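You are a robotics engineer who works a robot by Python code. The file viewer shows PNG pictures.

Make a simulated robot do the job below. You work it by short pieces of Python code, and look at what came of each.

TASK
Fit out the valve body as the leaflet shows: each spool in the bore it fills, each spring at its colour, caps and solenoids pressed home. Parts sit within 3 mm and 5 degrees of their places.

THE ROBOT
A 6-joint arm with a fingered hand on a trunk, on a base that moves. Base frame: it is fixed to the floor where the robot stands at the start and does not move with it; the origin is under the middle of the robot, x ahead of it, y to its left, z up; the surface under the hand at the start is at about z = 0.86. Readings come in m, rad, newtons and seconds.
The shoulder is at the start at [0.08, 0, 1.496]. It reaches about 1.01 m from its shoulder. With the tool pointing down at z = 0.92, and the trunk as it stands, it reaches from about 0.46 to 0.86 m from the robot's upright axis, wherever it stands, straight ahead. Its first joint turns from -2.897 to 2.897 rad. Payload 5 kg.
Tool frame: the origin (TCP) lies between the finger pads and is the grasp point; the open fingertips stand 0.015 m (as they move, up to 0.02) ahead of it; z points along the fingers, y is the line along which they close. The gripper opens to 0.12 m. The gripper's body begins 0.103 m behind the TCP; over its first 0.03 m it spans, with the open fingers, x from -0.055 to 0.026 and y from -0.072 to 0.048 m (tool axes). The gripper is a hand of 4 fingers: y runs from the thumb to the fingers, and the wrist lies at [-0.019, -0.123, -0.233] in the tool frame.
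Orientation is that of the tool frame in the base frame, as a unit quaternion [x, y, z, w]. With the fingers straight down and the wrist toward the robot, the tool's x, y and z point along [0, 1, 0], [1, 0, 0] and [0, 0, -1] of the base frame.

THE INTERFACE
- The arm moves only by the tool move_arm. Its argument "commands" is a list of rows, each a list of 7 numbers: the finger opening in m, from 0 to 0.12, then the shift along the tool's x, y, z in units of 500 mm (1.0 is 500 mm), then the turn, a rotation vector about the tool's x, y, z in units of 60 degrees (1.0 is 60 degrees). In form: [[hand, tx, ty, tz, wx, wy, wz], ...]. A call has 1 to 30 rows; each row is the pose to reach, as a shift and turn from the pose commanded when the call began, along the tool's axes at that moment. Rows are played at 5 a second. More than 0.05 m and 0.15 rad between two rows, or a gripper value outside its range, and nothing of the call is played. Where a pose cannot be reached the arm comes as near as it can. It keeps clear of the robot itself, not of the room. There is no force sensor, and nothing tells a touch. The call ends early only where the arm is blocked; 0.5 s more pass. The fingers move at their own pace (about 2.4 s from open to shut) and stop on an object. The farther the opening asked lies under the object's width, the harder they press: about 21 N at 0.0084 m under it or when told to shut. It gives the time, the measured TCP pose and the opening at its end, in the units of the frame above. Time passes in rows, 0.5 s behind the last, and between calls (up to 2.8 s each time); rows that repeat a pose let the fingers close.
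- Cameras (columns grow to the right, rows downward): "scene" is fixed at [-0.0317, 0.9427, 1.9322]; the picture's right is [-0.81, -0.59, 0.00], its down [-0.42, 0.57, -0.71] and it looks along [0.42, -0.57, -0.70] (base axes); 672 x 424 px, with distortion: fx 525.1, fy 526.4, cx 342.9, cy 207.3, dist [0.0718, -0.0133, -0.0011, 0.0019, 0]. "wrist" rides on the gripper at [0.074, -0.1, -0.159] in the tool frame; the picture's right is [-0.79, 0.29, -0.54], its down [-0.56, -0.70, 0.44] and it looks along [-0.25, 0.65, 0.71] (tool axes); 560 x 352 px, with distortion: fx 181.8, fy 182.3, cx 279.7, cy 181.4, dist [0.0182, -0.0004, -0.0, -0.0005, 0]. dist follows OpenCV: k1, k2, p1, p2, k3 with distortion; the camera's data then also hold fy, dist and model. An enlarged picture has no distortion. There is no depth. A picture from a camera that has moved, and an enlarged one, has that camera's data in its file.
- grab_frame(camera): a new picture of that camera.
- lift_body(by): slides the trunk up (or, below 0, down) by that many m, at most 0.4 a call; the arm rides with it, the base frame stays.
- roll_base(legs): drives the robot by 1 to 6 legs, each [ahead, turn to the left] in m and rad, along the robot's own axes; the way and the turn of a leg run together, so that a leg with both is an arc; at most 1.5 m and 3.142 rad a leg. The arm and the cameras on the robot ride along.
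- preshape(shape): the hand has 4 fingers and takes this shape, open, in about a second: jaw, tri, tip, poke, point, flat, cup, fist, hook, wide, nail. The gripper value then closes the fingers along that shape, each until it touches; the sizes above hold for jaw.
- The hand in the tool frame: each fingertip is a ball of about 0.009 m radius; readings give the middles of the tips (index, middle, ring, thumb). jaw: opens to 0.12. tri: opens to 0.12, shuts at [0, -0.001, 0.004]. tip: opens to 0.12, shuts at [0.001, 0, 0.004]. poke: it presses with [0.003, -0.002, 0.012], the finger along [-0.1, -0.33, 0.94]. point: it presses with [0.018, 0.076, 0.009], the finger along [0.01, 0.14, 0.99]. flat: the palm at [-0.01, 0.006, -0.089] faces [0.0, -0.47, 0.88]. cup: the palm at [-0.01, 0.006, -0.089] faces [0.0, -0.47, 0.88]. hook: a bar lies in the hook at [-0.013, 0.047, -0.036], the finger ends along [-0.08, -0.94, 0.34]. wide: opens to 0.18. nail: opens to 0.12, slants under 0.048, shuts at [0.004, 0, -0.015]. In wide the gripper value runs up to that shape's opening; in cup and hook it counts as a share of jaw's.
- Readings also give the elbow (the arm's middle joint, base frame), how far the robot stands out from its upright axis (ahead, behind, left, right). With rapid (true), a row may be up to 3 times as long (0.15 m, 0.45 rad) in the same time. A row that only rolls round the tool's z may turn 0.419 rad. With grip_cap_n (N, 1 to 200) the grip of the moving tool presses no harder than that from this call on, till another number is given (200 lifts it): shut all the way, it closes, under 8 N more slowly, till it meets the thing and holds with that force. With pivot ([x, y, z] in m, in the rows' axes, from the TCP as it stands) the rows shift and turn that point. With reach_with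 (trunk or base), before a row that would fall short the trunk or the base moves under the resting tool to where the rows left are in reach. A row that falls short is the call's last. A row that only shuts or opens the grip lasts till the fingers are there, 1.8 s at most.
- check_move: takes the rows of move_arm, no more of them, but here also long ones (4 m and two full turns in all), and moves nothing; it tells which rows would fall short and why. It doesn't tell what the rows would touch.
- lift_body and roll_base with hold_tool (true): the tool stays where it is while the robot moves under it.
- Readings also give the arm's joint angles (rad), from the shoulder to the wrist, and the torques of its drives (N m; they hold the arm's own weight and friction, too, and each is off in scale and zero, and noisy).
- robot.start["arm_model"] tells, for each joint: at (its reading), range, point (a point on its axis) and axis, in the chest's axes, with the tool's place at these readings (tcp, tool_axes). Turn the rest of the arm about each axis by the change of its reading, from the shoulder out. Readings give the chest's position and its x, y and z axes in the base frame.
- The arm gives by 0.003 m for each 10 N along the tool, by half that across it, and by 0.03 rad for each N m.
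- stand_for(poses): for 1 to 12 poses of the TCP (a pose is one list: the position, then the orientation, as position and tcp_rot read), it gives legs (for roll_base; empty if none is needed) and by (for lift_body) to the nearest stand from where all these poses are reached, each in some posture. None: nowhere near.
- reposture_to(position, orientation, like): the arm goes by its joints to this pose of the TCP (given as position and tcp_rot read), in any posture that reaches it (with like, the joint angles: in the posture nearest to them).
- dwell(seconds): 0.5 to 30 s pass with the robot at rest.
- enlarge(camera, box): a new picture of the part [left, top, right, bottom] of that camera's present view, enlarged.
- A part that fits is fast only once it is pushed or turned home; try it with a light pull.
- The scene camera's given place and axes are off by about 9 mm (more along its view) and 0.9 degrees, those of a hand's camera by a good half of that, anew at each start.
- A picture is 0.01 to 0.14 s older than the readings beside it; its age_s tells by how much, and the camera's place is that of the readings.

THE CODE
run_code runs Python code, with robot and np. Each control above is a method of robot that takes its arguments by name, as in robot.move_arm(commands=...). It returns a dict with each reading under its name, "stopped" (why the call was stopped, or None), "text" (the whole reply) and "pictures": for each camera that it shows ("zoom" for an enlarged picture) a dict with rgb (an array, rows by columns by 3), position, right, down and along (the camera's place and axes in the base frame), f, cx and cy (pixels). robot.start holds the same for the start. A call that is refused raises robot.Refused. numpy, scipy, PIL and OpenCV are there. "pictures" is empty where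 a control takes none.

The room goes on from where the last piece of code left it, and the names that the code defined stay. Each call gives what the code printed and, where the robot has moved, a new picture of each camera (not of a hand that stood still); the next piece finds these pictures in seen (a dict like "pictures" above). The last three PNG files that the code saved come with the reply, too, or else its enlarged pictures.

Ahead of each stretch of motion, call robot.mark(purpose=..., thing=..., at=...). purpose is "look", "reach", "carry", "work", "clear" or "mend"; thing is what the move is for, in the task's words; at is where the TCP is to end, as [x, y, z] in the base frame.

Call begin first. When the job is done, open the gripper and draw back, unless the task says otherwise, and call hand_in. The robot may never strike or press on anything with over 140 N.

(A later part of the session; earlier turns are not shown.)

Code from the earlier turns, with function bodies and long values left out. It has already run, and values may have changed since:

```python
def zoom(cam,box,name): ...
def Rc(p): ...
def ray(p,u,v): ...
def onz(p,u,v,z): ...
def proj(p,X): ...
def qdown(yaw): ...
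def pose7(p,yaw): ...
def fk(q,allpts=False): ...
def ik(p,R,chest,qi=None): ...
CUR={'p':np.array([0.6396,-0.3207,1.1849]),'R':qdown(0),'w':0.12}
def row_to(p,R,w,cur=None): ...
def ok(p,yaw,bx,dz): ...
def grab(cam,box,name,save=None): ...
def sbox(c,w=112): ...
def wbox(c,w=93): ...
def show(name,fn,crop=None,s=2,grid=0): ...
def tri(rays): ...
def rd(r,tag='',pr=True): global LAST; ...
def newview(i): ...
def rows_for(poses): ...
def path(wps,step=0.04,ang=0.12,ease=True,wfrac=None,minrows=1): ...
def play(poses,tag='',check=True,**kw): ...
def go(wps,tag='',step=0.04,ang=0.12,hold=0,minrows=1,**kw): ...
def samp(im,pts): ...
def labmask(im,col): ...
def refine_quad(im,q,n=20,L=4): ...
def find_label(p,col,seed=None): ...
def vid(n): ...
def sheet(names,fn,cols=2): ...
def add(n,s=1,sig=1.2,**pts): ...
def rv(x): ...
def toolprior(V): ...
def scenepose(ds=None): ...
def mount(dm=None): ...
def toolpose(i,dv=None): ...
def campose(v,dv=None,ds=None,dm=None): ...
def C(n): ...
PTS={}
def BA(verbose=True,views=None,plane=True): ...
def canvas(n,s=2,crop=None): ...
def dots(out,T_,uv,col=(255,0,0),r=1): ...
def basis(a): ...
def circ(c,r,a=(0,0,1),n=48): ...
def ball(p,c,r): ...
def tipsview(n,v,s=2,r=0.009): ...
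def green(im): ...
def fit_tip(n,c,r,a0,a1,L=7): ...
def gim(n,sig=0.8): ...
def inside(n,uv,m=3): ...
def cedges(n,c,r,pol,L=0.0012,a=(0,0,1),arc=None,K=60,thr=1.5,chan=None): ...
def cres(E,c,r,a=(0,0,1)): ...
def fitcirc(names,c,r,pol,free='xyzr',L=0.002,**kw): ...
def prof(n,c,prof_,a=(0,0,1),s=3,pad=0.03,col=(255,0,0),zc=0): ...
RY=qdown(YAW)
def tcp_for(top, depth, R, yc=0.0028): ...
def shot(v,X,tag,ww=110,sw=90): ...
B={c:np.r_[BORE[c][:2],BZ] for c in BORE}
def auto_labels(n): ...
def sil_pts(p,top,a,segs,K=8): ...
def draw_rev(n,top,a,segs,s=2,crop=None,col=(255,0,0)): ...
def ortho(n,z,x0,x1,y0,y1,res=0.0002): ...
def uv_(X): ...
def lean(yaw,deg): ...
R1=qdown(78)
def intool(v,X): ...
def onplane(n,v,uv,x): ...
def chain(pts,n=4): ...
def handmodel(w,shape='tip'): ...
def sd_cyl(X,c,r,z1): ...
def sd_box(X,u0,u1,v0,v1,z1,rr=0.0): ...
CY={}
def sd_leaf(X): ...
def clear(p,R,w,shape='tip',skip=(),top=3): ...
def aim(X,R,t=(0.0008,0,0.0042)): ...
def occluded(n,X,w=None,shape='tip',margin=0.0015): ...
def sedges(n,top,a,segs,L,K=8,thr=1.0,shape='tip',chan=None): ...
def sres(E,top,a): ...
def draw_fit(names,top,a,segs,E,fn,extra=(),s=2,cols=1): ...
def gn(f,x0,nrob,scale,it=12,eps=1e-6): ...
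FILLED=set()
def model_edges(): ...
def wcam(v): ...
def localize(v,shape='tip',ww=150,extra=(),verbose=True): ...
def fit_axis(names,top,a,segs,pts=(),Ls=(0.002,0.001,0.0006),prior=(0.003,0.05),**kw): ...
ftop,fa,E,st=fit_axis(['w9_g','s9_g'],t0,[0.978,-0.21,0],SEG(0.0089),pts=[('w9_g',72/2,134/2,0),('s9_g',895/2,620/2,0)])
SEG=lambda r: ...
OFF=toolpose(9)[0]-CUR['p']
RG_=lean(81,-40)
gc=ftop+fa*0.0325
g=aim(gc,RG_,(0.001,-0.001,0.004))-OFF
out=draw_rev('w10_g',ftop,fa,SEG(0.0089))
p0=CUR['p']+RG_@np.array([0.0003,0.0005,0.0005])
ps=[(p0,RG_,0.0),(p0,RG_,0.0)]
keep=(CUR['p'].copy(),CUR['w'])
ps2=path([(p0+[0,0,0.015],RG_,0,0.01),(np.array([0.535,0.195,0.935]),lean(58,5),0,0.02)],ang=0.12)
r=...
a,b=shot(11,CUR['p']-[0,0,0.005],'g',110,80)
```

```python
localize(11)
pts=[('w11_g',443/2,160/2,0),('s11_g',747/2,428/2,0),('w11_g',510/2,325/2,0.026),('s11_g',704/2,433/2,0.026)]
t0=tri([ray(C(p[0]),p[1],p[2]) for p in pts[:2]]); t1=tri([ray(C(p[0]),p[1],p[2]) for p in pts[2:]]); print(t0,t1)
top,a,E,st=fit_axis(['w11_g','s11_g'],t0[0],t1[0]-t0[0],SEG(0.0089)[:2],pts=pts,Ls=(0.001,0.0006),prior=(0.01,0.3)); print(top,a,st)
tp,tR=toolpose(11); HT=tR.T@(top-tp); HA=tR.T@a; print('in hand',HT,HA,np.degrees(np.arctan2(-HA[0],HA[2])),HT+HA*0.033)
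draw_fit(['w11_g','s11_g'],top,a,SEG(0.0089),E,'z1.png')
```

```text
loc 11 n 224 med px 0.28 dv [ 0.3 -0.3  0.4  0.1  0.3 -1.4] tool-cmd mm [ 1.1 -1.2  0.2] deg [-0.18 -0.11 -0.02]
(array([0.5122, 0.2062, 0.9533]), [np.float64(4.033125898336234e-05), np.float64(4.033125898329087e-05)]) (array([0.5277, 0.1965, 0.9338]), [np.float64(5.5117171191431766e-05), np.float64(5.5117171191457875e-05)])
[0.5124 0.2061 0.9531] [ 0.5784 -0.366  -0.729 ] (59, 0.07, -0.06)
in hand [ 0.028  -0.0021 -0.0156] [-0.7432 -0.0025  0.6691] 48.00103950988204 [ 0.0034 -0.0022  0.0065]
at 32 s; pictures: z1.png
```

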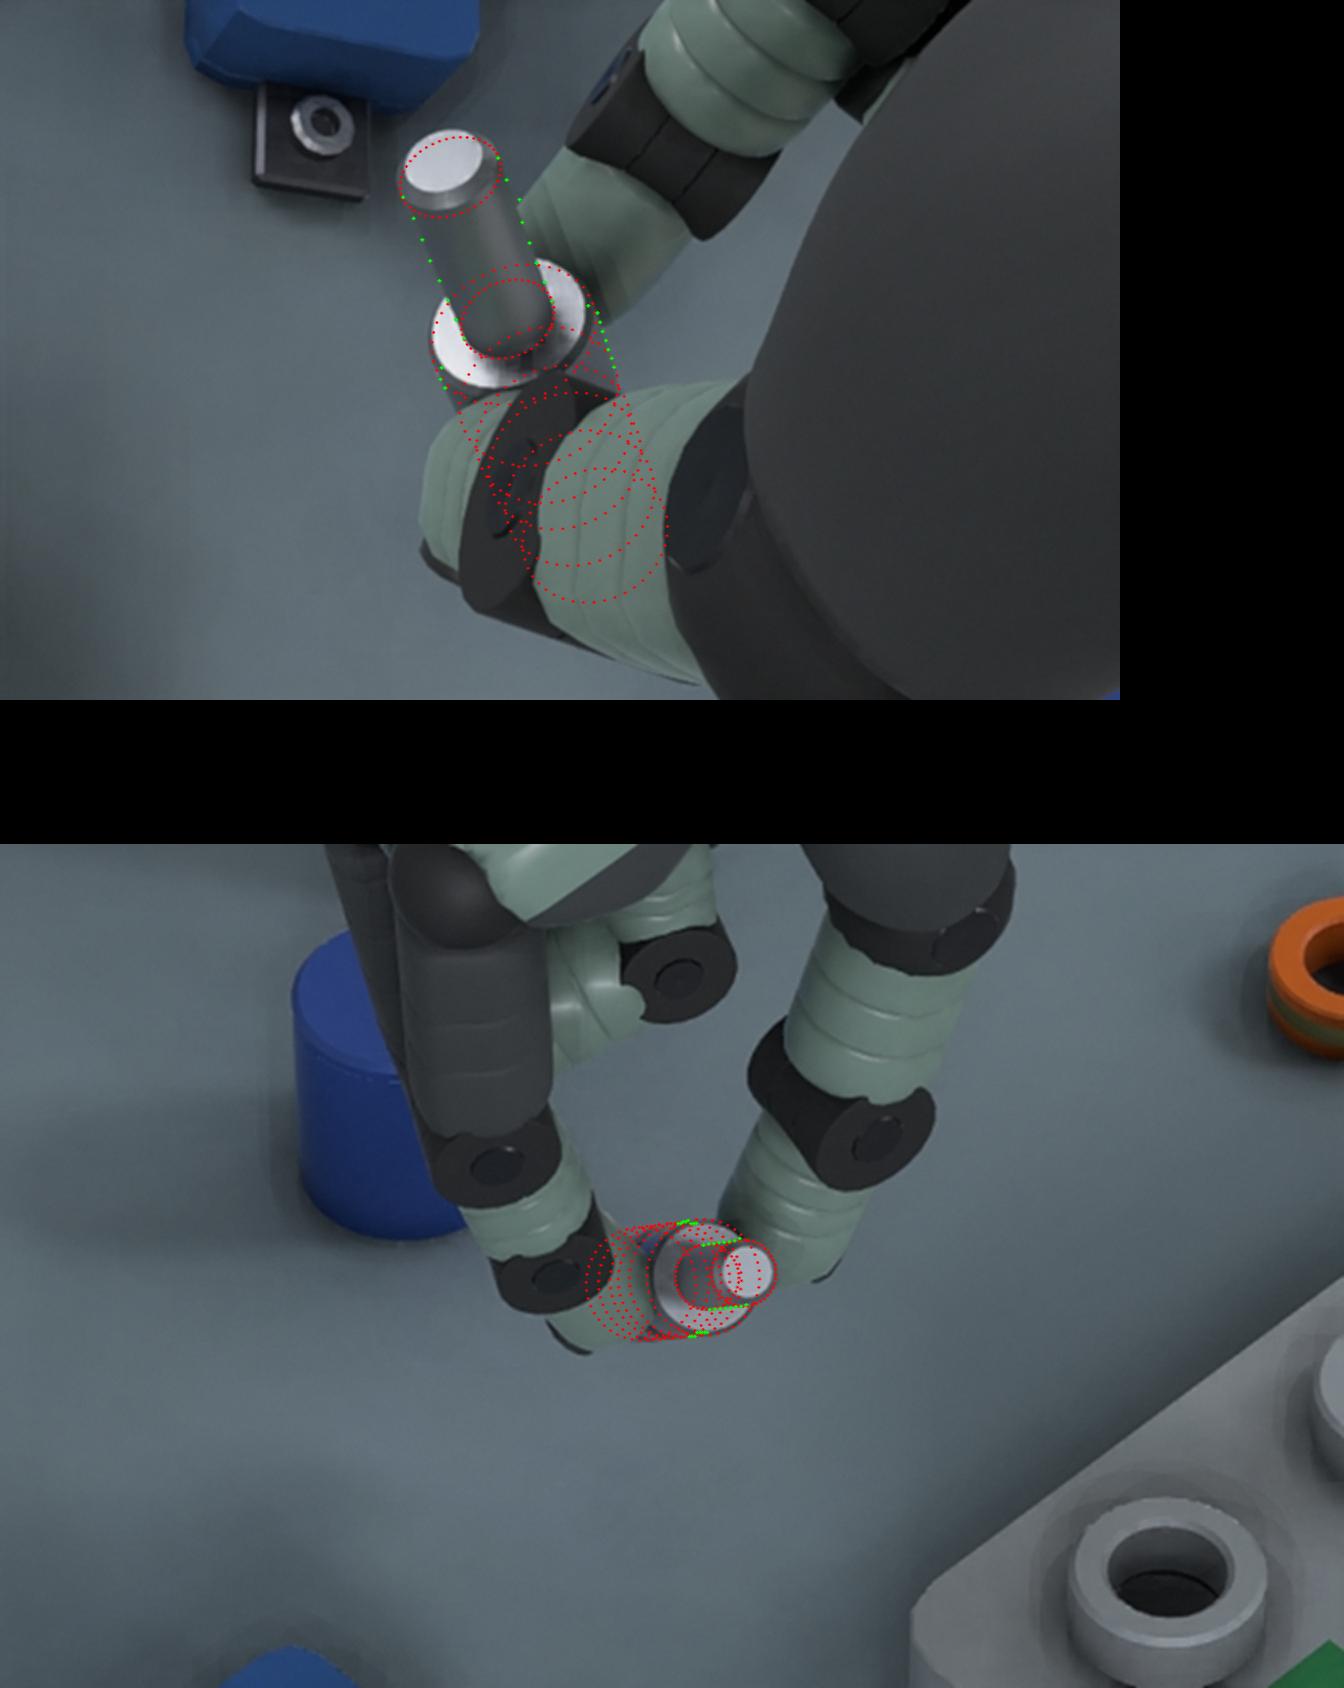

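```python
def upright(R0,HA):
    a=R0@HA; ax=np.cross(a,[0,0,-1.]); s=np.linalg.norm(ax)
    return R0 if s<1e-9 else rv(ax/s*np.arcsin(s))@R0
def place_pose(bottom,R0,HT,HA,Lp):
    R=upright(R0,HA); return np.array(bottom)-R@(HT+HA*Lp),R
h,RF=place_pose(B['g']+[0,0,0.006],lean(30,48),HT,HA,0.070); h=h-np.array([0.0003,-0.0005,0.0003])
robot.mark(purpose='carry',thing='18 mm spool to the green bore',at=(h-[0,0,0.033]).tolist())
ps=path([(np.array([0.495,0.193,0.972]),lean(42,30),0,0.02),(h+[0.006,0,0.008],RF,0,0.02),(h,RF,0,0.008)],ang=0.11)
print([clear(p,R,0.012,top=1) for p,R,w in ps]); print([ (p+R@(HT+HA*0.07)).round(3) for p,R,w in ps])
r=play(ps,'hover g')
def held(v,Lp,segs,zc=0.045,shape='tip',ww=100,sw=70,pts=(),Ls=(0.002,0.001,0.0006),fn='z1.png',extra=(),**kw):
    global HT,HA,TOP,AXS
    newview(v); localize(v,shape); tp,tR=toolpose(v); t0=tp+tR@HT; a0=tR@HA
    a,b=shot(v,t0+a0*zc,'h',ww,sw)
    TOP,AXS,E,st=fit_axis([a,b],t0,a0,segs,pts=pts,Ls=Ls,shape=shape,**kw)
    print('fit',st,'top',TOP,'axis',AXS,'moved mm',((TOP-t0)*1000).round(1),((TOP+AXS*Lp-t0-a0*Lp)*1000).round(1))
    HT=tR.T@(TOP-tp); HA=tR.T@AXS; draw_fit([a,b],TOP,AXS,segs,E,fn,extra=extra)
held(12,0.070,SEG(0.0089),extra=[circ(B['g'],0.0101)])
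print('bottom - bore mm',((TOP+AXS*0.07-B['g'])*1000).round(2),'tilt',np.degrees(AXS[:2]).round(2))
```

```text
[[(45.6, 'thumb', 'body')], [(42.7, 'thumb', 'body')], [(42.4, 'thumb', 'body')], [(42.9, 'thumb', 'bossg')], [(43.7, 'thumb', 'bossg')], [(43.0, 'thumb', 'bossg')], [(40.3, 'thumb', 'bossg')], [(39.7, 'thumb', 'bossg')], [(39.7, 'thumb', 'bossg')], [(34.8, 'thumb', 'bossg')], [(31.8, 'thumb', 'bossg')]]
[array([0.546, 0.182, 0.905]), array([0.535, 0.183, 0.91 ]), array([0.524, 0.184, 0.916]), array([0.513, 0.185, 0.923]), array([0.502, 0.187, 0.929]), array([0.49 , 0.188, 0.933]), array([0.478, 0.189, 0.932]), array([0.465, 0.19 , 0.932]), array([0.452, 0.191, 0.932]), array([0.447, 0.191, 0.927]), array([0.444, 0.191, 0.924])]
hover g t 34.7 rows 11 cmd [0.4498 0.1857 0.963 ] read-cmd mm [-0.3 -0.6 -0.4] rot deg [ 0.04  0.21 -0.09] w 0.0101 stop None
loc 12 n 279 med px 0.19 dv [ 0.   0.6  0.1  0.2 -0.2  0.2] tool-cmd mm [-0.2 -0.4 -0.5] deg [ 0.04  0.19 -0.04]
fit (79, 0.06, -0.01) top [0.4442 0.1911 0.9938] axis [-0.0083 -0.0145 -0.9999] moved mm [-0.   0.7 -0. ] [-0.4 -0.4 -0. ]
bottom - bore mm [-1.02 -0.19  5.27] tilt [-0.48 -0.83]
at 35 s; pictures: scene, wrist, z1.png
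```

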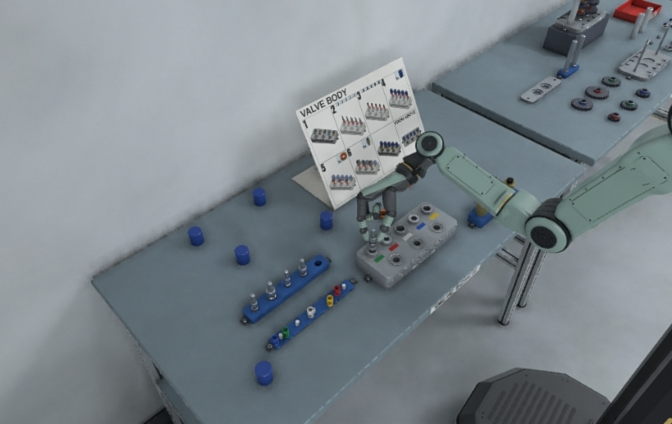

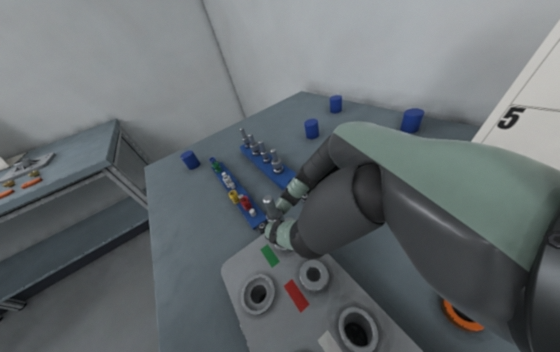

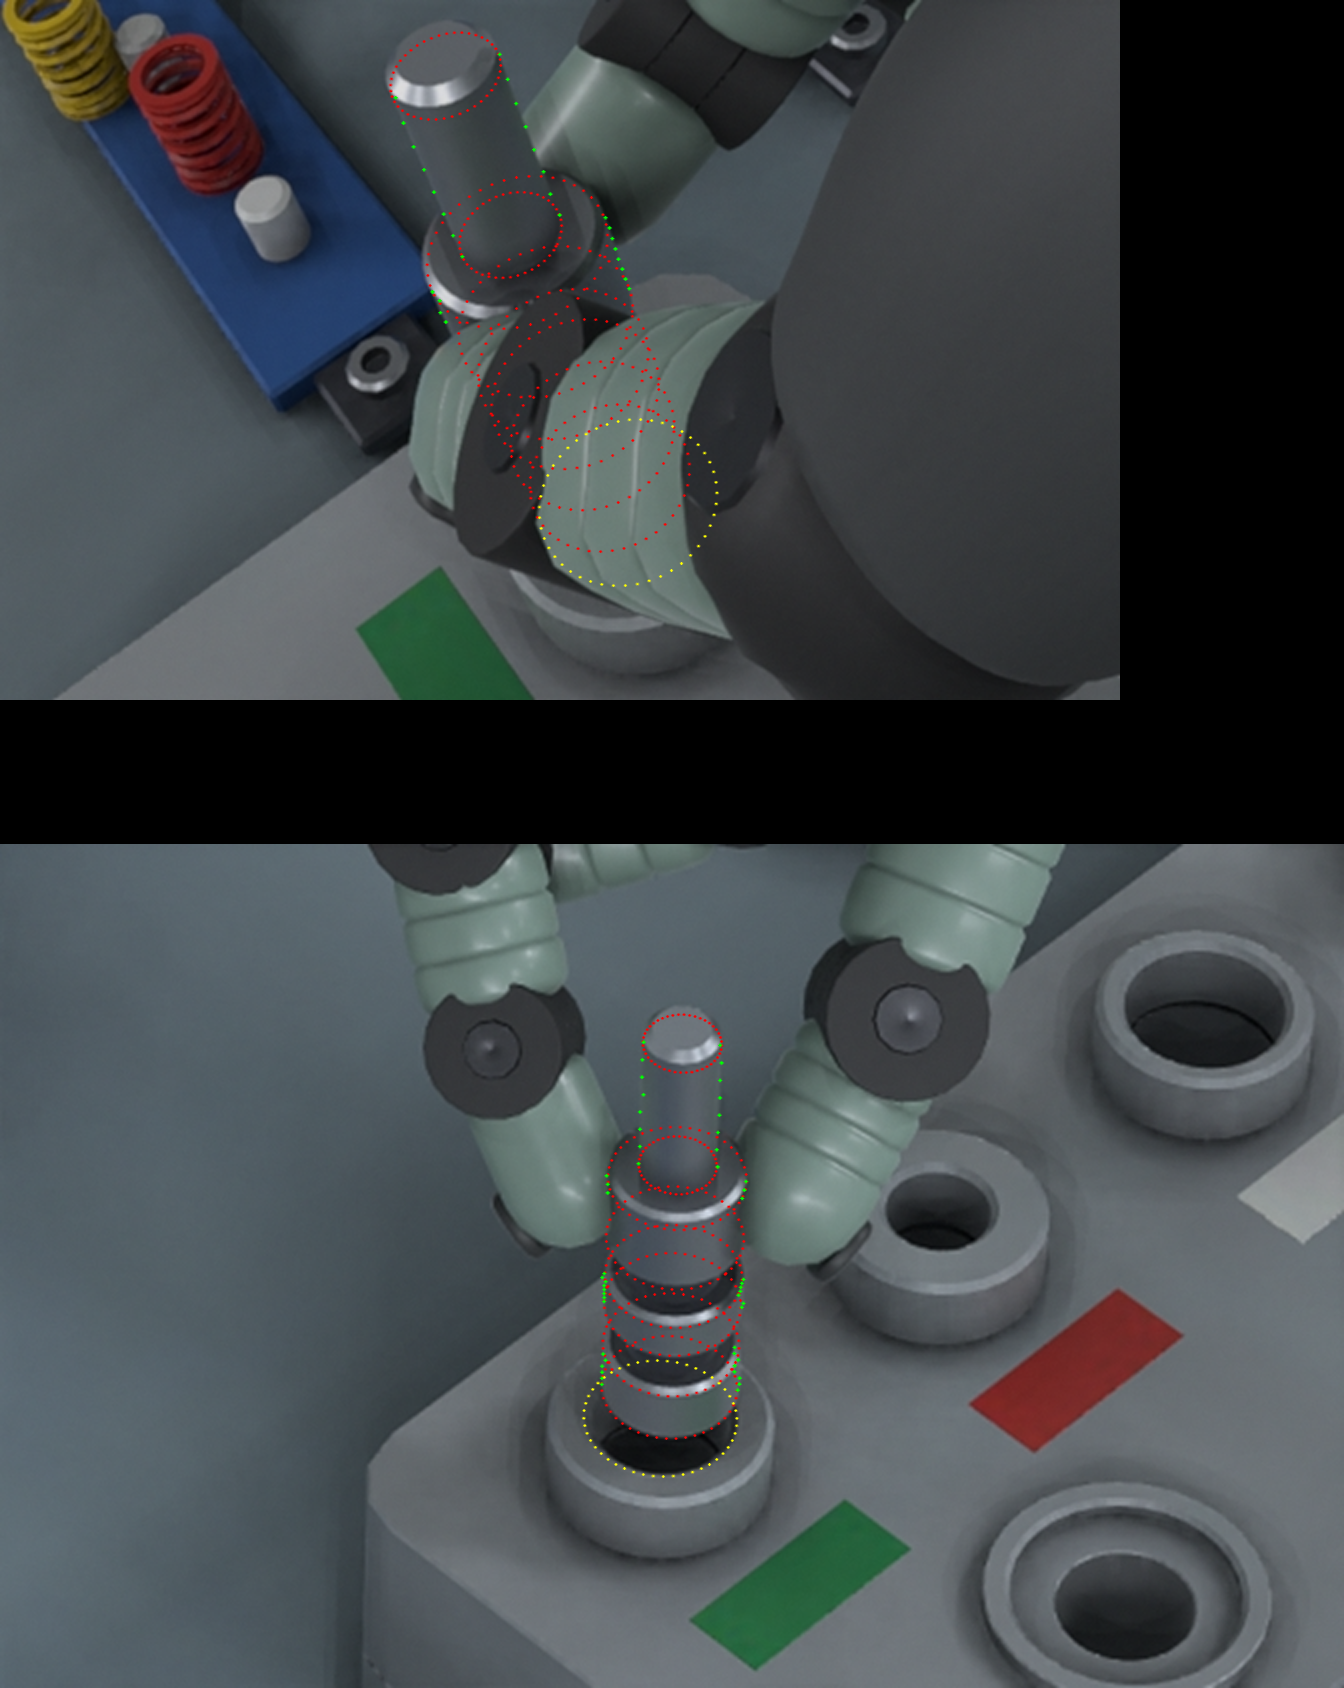

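```python
def corrected(target,Lp):
    """commanded pose that would put the part upright with its lower end at target"""
    bot=TOP+AXS*Lp; ax=np.cross(AXS,[0,0,-1.]); s=np.linalg.norm(ax); dR=rv(ax/max(s,1e-12)*np.arcsin(s))
    return np.array(target)+dR@(CUR['p']-bot),dR@CUR['R']
p1,Rn=corrected(B['g']+[0,0,0.003],0.070)
dz=lambda z:np.array([0,0,z])
r=play([(p1,Rn,0),(p1+dz(-0.002),Rn,0),(p1+dz(-0.005),Rn,0),(p1+dz(-0.008),Rn,0),(p1+dz(-0.013),Rn,0),(p1+dz(-0.020),Rn,0),(p1+dz(-0.027),Rn,0)],'insert')
print(r['joint torques'],r['fingertips'])
held(13,0.070,SEG(0.0089)[:2],zc=0.03,extra=[circ(B['g'],0.0101)])
print('bottom - bore mm',((TOP+AXS*0.07-B['g'])*1000).round(2),'tilt',np.degrees(AXS[:2]).round(2))
```

```text
insert t 36.3 rows 7 cmd [0.4505 0.1853 0.9337] read-cmd mm [-0.3 -0.7 -0.3] rot deg [-0.27  0.04 -0.  ] w 0.0101 stop None
[-1.44, 19.93, 0.33, 9.31, 2.14, 0.32, -0.08] [[0.0023, 0.0126, 0.0054], [-0.011, -0.0029, -0.07], [-0.0325, -0.0045, -0.0774], [0.0013, -0.0169, 0.0027]]
loc 13 n 266 med px 0.23 dv [ 0.6  1.1 -0.   0.4 -0.2 -0.1] tool-cmd mm [ 0.3 -0.3  0. ] deg [-0.23 -0.06 -0.  ]
fit (50, 0.04, -0.01) top [0.4453 0.191  0.965 ] axis [-0.0068 -0.0088 -0.9999] moved mm [ 0.3  0.5 -0. ] [-0.5  0.2 -0. ]
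bottom - bore mm [  0.21   0.12 -23.54] tilt [-0.39 -0.51]
at 36 s; pictures: scene, wrist, z1.png
```

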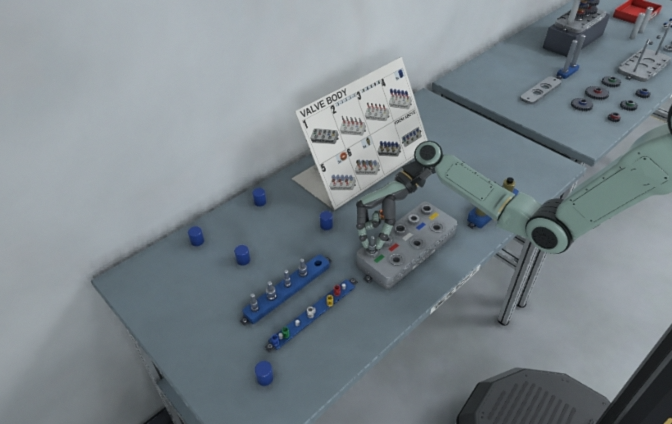

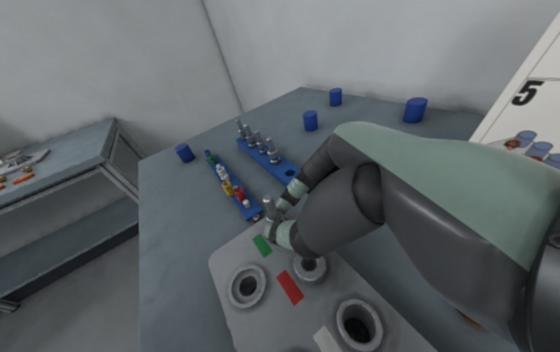

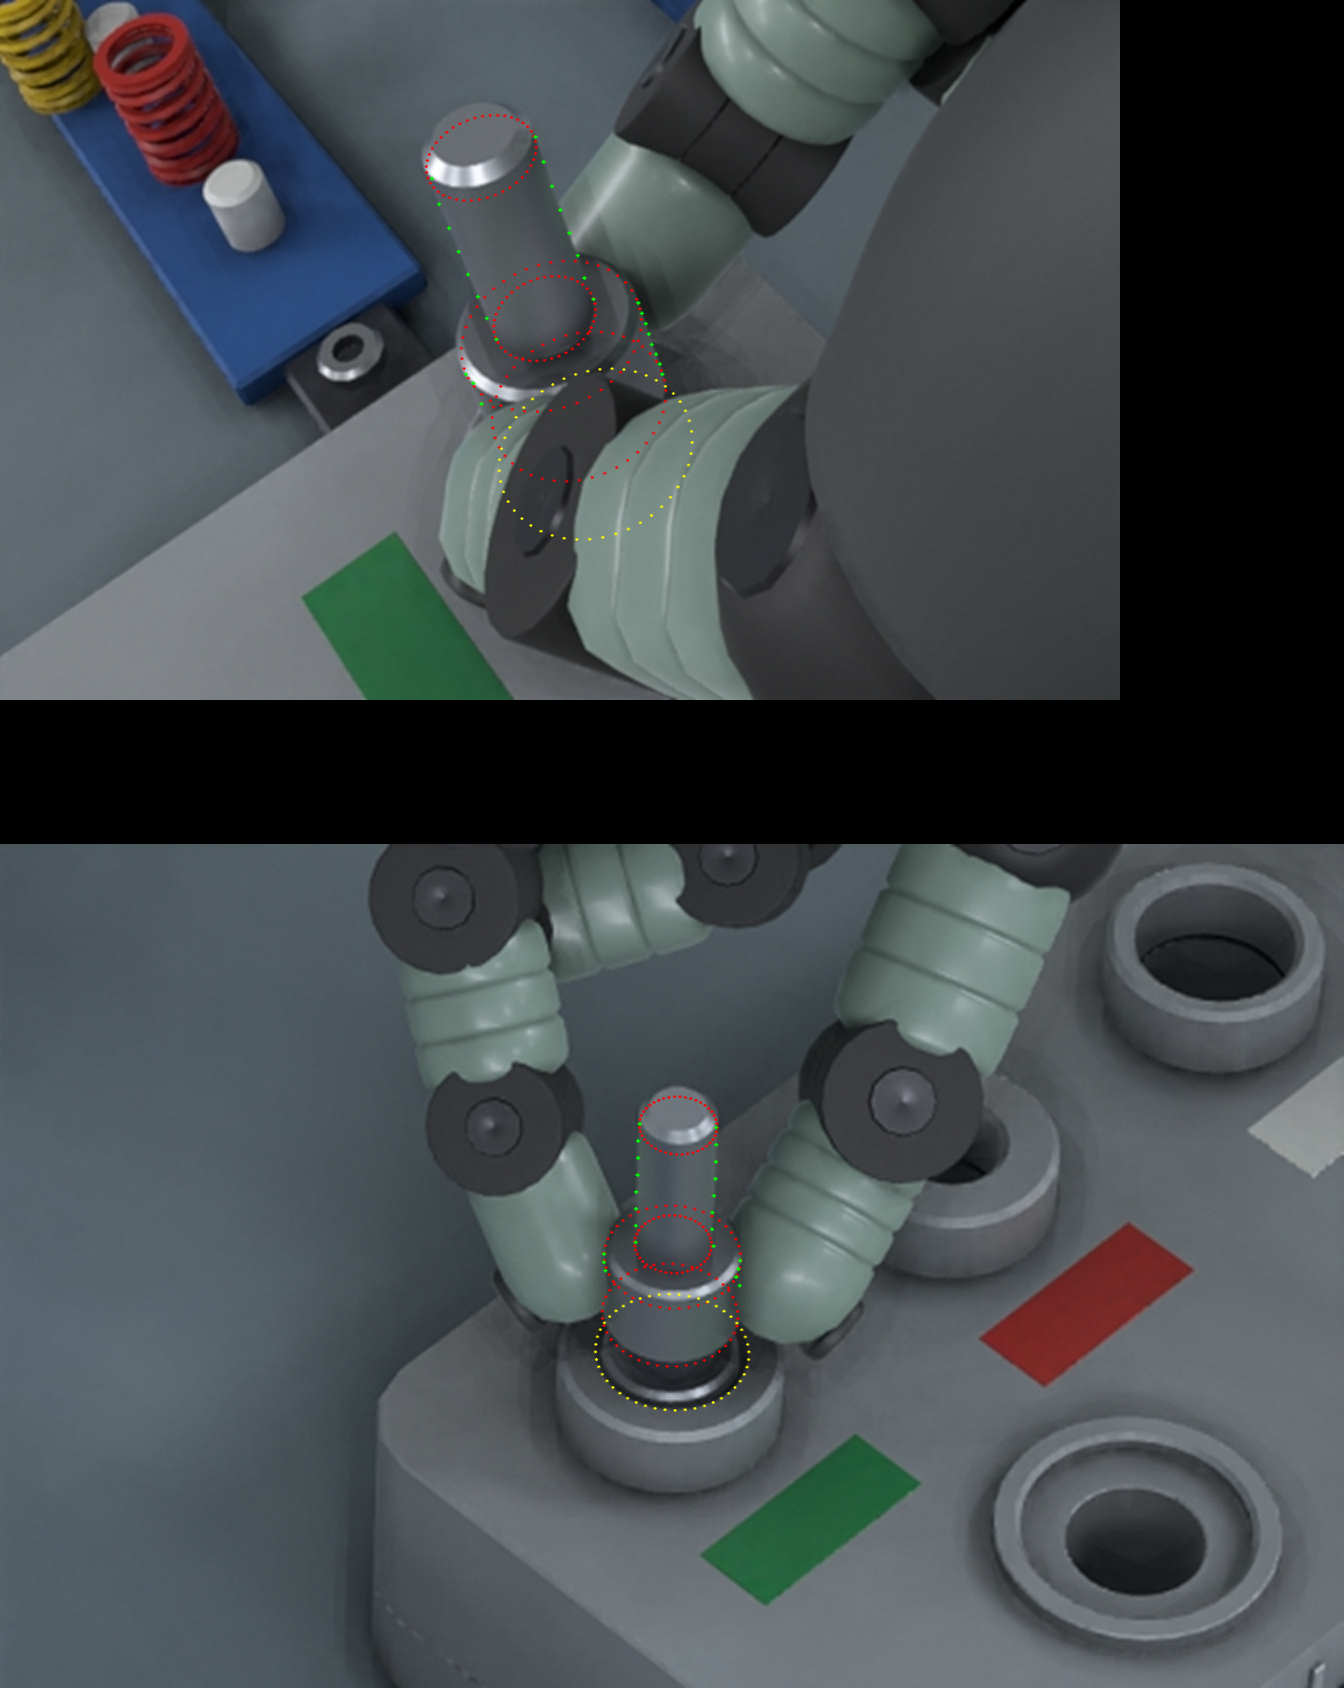

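```python
p0=CUR['p']+dz(-0.0025); R0=CUR['R']
r=play([(p0,R0,0.0)],'lower')
robot.mark(purpose='clear',thing='18 mm spool',at=(p0+[0.02,0.04,0.055]).tolist())
ps=[(p0,R0,0.03)]; CUR['w']=0.03
ps+=path([(p0+[0.003,-0.006,0.045],lean(30,36),0.03,0.02),(np.array([0.47,0.225,0.995]),lean(30,12),0.03,0.03)],ang=0.13)
r=play(ps,'release')
newview(14); a,b=shot(14,B['g']+dz(0.005),'c',100,60); FILLED.add('g')
sheet([canvas(a,2)[0],canvas(b,2)[0]],'z1.png',1)
```

```text
lower t 36.8 rows 1 cmd [0.4505 0.1853 0.9312] read-cmd mm [0.7 0.6 0.7] rot deg [-0.27  0.04 -0.  ] w 0.0101 stop None
release t 39.8 rows 8 cmd [0.47  0.225 0.995] read-cmd mm [ 0.1 -1.  -0.1] rot deg [-0.08 -0.28 -0.11] w 0.0308 stop None
at 40 s; pictures: scene, wrist, z1.png
```

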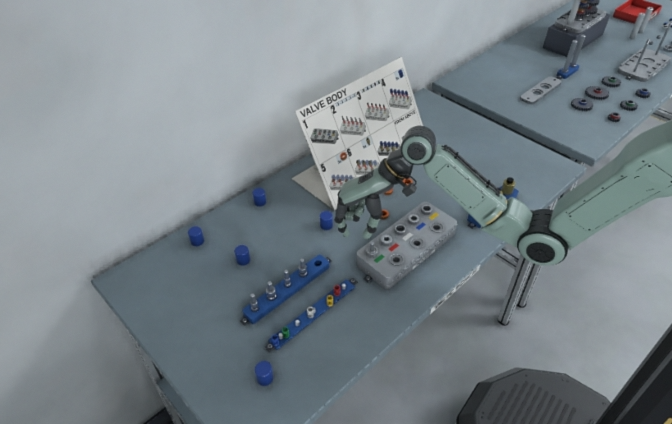

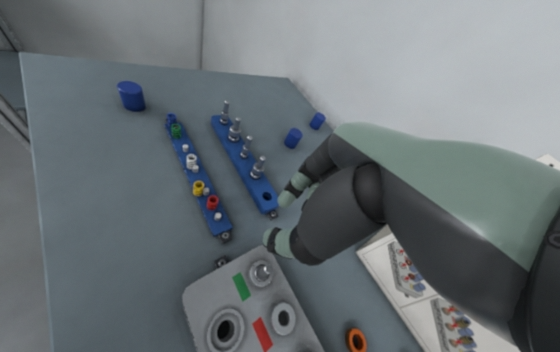

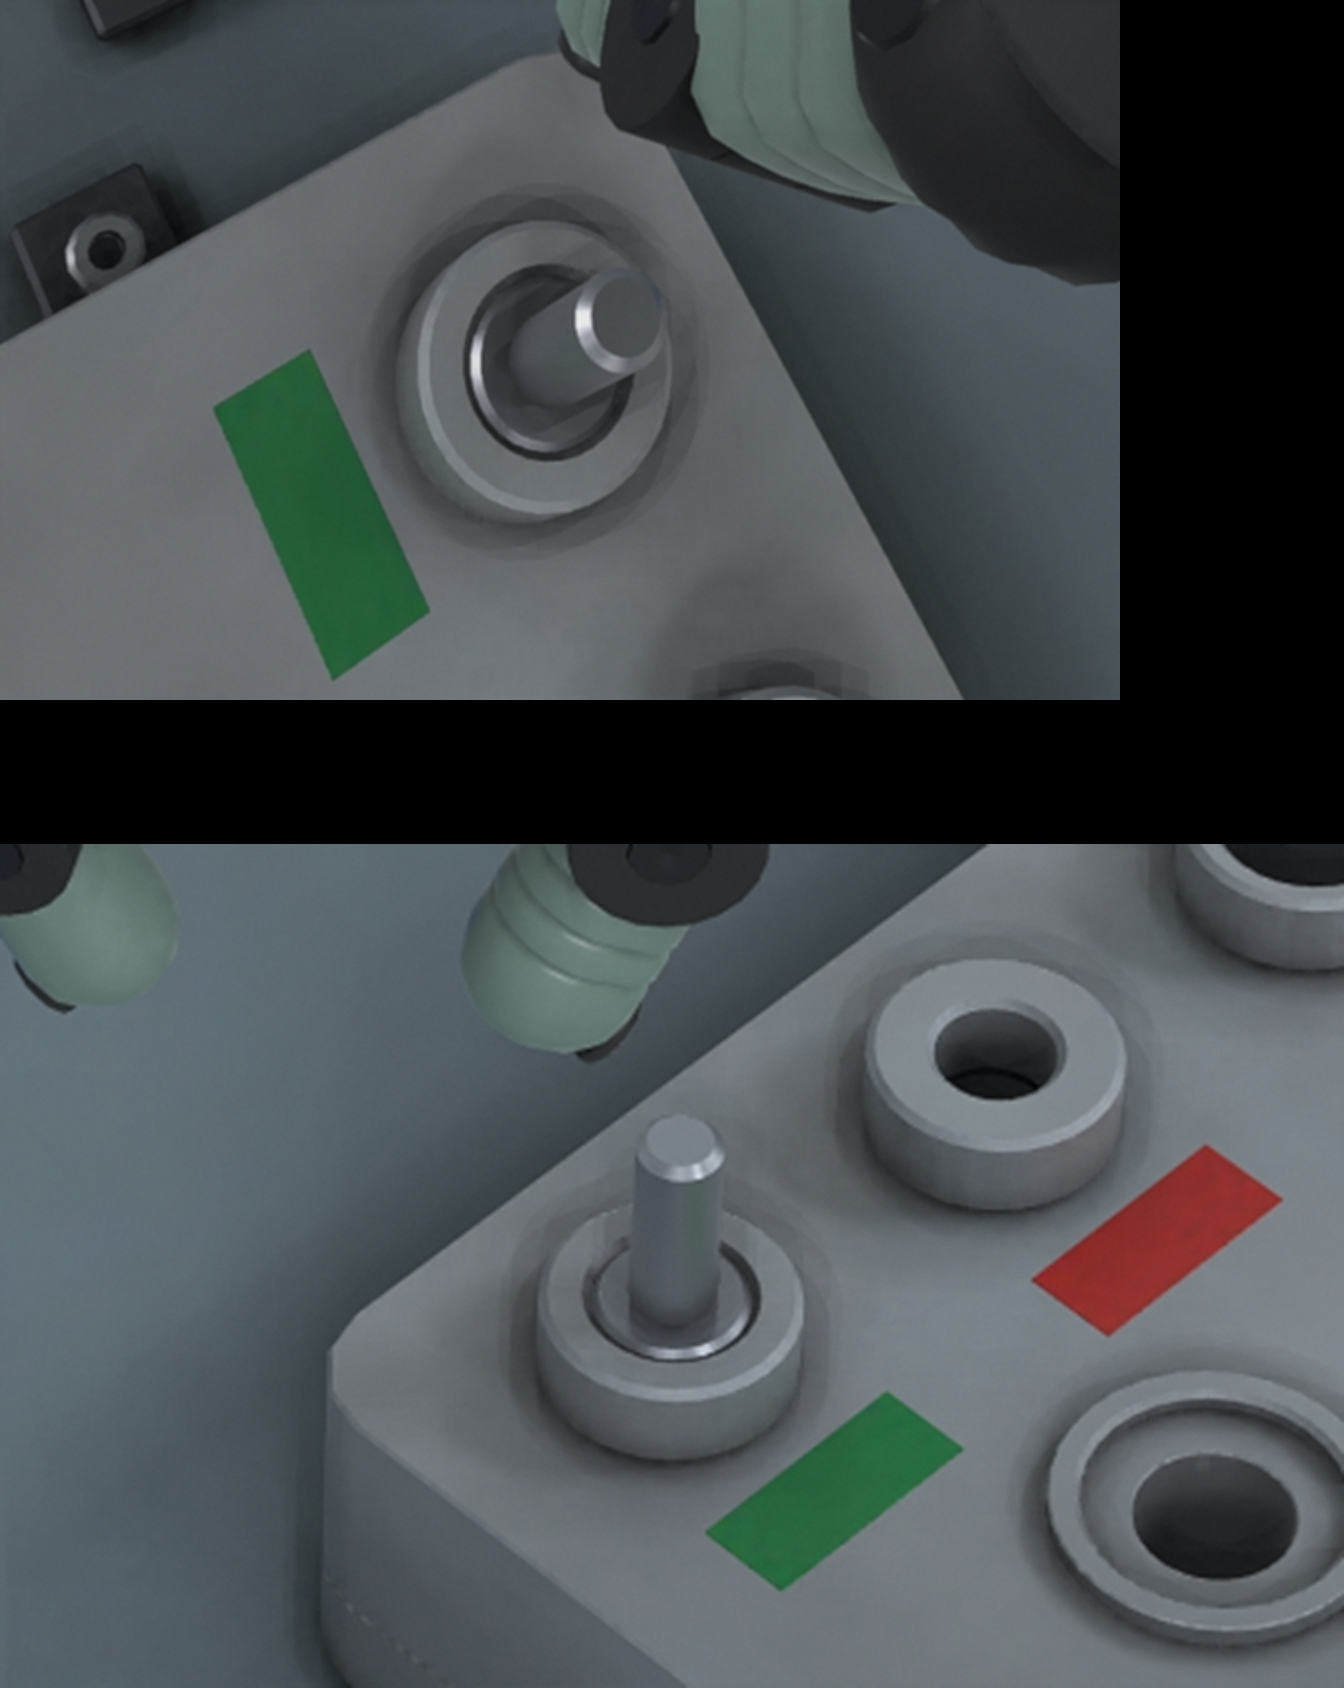

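```python
localize(14)
X=tri([ray(C('w14_c'),626/2,314/2),ray(C('s14_c'),680/2,(1141-844)/2)]); print('stem top',X,X[0]-B['g'])
CY['stemg']=(B['g'],0.005,0.9445)
OFF=np.array([0.0002,-0.0005,-0.0005])
def grasp_cmd(top,depth,R,t=(0.001,-0.0012,0.004)): return aim(np.array(top)-[0,0,depth],R,t)-OFF
g=grasp_cmd(PTS['s3'],0.012,RY)
robot.mark(purpose='reach',thing='20 mm spool',at=g.tolist())
ps=path([(g+[-0.012,-0.014,0.05],RY,0.026,0.04),(g+dz(0.028),RY,0.026,0.022),(g,RY,0.026,0.013)])
print([clear(p,R,w,top=1) for p,R,w in ps[-4:]])
r=play(ps,'at s3')
newview(15); print(r['fingertips'],'stem in tool',intool(15,PTS['s3']-dz(0.012)))
a,b=shot(15,PTS['s3']-dz(0.015),'g',100,70)
sheet([draw_rev(n,PTS['s3'],np.array([0,0,-1.]),SEG(0.0099)[:2]) for n in(a,b)],'z1.png',1)
```

```text
loc 14 n 154 med px 0.17 dv [-0.2  0.1 -0.1  0.1  0.1 -0.3] tool-cmd mm [ 0.1 -0.8  0. ] deg [-0.1  -0.28 -0.12]
stem top (array([0.4447, 0.1902, 0.9447]), [np.float64(0.00018193516051487622), np.float64(0.0001819351605150148)]) [ 0.0001 -0.      0.0262]
[[(15.7, 'index', 's3')], [(8.0, 'thumb', 's3')], [(6.7, 'thumb', 's3')], [(6.7, 'thumb', 's3')]]
at s3 t 41.8 rows 8 cmd [0.555  0.3328 0.9263] read-cmd mm [ 1.5  0.1 -1.7] rot deg [-0.2   0.11  0.16] w 0.0237 stop None
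[[0.0015, 0.0218, 0.0052], [-0.0108, -0.0046, -0.0559], [-0.0326, -0.0079, -0.065], [-0.0001, -0.0231, 0.0041]] stem in tool [ 0.0012 -0.0024  0.0033]
at 42 s; pictures: scene, wrist, z1.png
```

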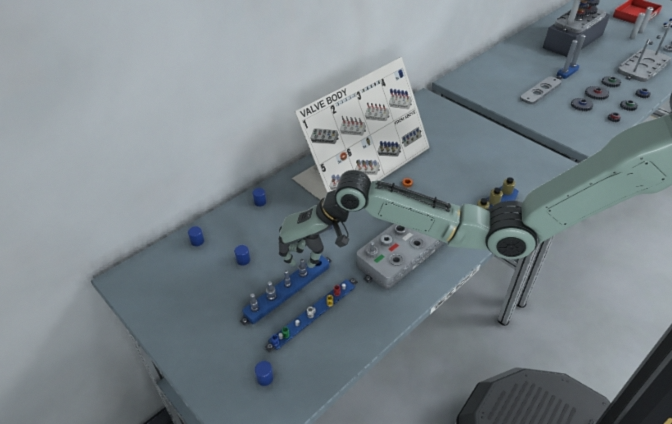

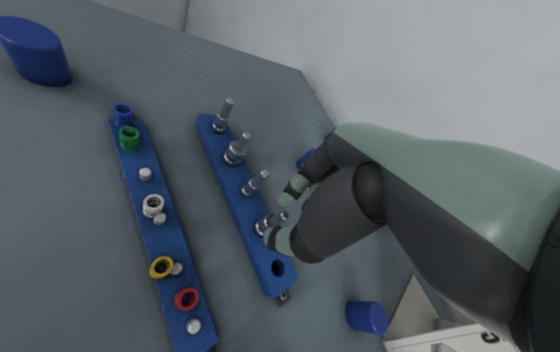

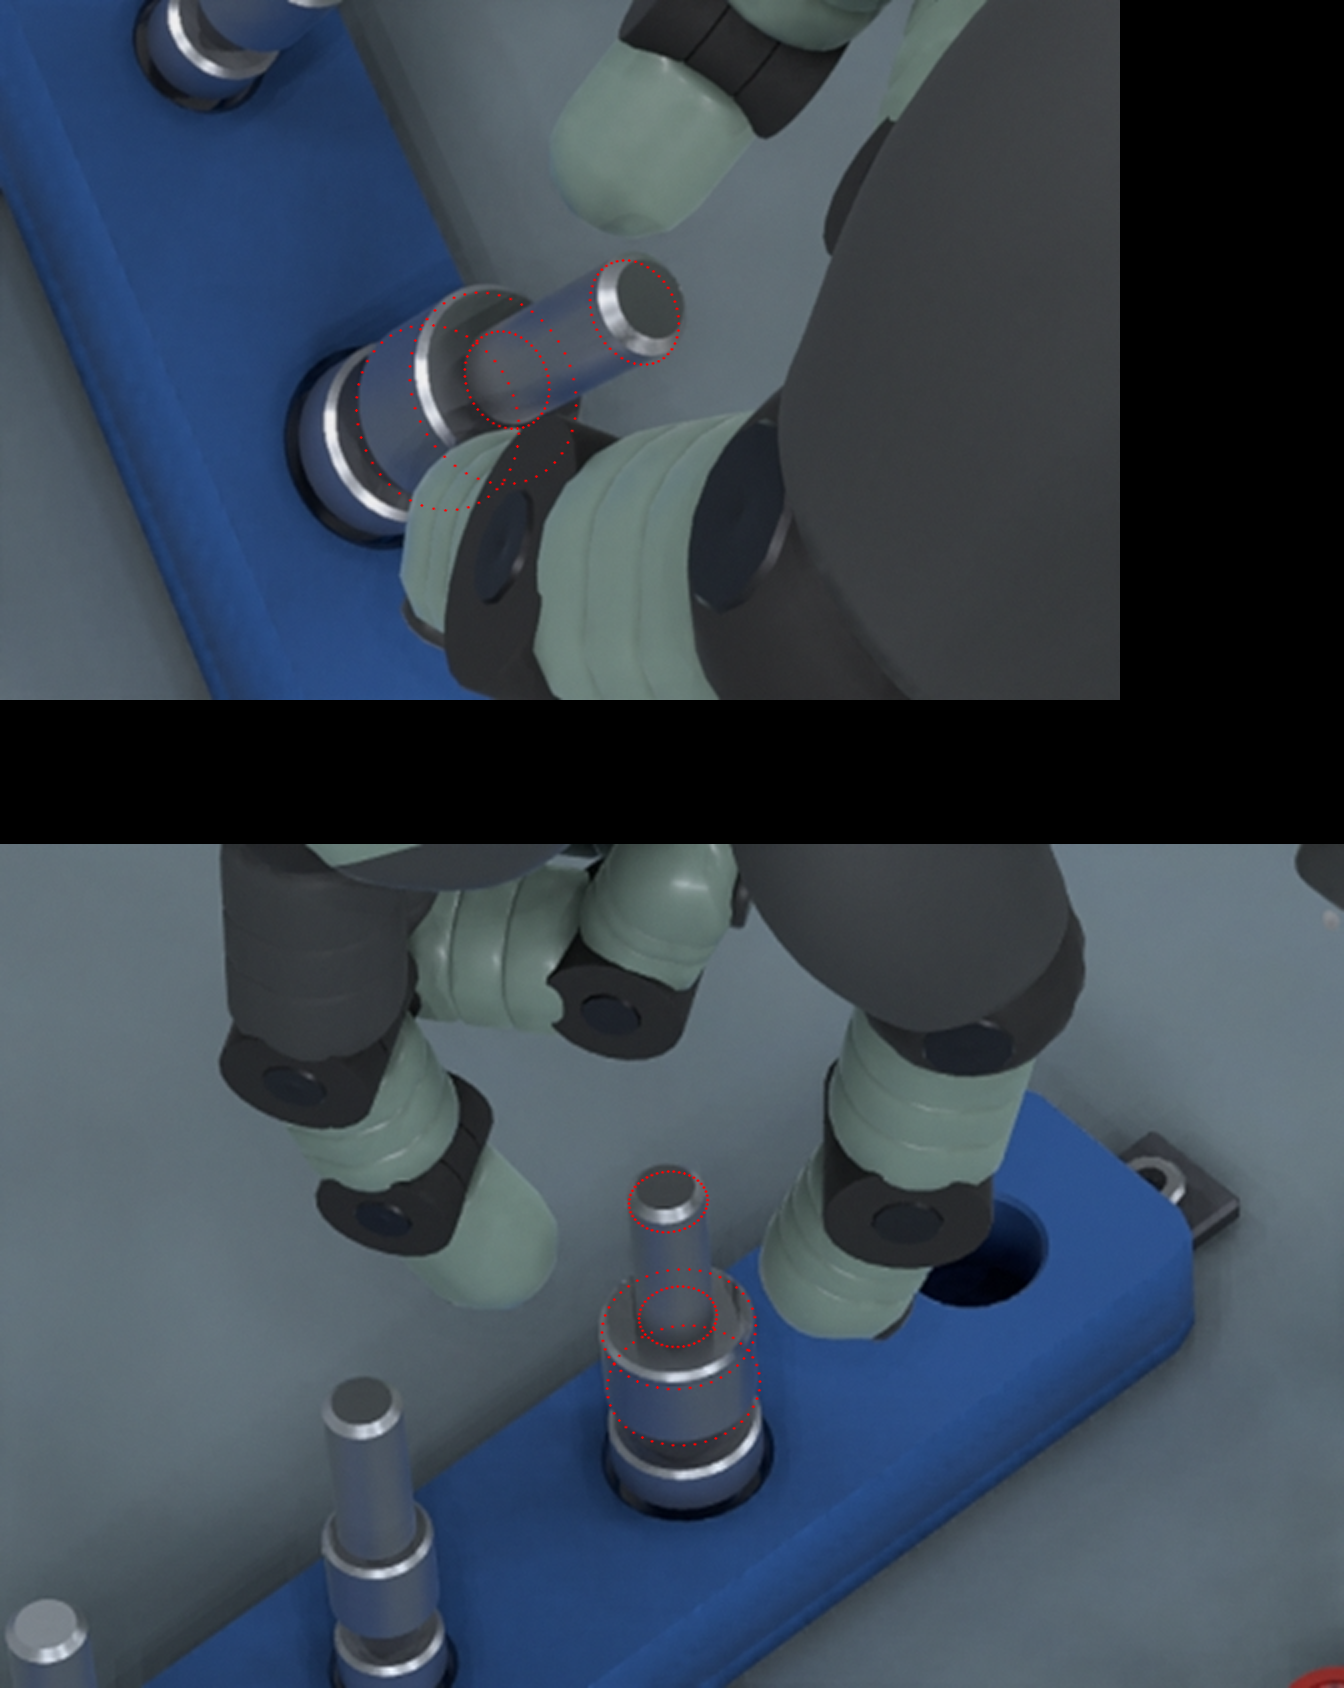

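```python
g=CUR['p']+RY@np.array([0,-0.0005,-0.0007])
r=play([(g,RY,0.0)]*2,'close',grip_cap_n=12); print(r['fingertips'])
robot.mark(purpose='carry',thing='20 mm spool to the yellow bore',at=(B['y']+dz(0.018)).tolist())
r=play([(g+dz(0.004),RY,0.0),(g+dz(0.012),RY,0.0)],'lift'); print(r['fingertips'])
v=16; newview(v); tp,tR=toolpose(v)
a,b=shot(v,PTS['s3']-dz(0.01),'g',100,70)
TOP,AXS,E,st=fit_axis([a,b],PTS['s3']+dz(0.012),[0,0,-1],SEG(0.0099)[:3]); print(TOP,AXS,st)
HT=tR.T@(TOP-tp); HA=tR.T@AXS; print(HT,HA)
draw_fit([a,b],TOP,AXS,SEG(0.0099),E,'z1.png')
```

```text
close t 43.5 rows 2 cmd [0.5546 0.3325 0.927 ] read-cmd mm [ 1.4 -0.7 -0.3] rot deg [-0.1   0.06  0.16] w 0.0036 stop None
[[0.004, 0.0098, 0.0053], [-0.0112, -0.0045, -0.0648], [-0.033, -0.0074, -0.0728], [-0.0012, -0.0128, 0.0029]]
lift t 44.3 rows 2 cmd [0.5546 0.3325 0.939 ] read-cmd mm [-0.8 -1.1 -1.5] rot deg [ 0.  0. -0.] w 0.0036 stop None
[[0.004, 0.0098, 0.0053], [-0.0117, -0.0019, -0.0698], [-0.0331, -0.0047, -0.0778], [-0.0012, -0.0128, 0.0029]]
[0.5532 0.332  0.9458] [ 0.004   0.0024 -1.    ] (58, 0.07, 0.04)
[ 0.0011 -0.0004 -0.0082] [0.0012 0.0041 1.    ]
at 44 s; pictures: scene, wrist, z1.png
```

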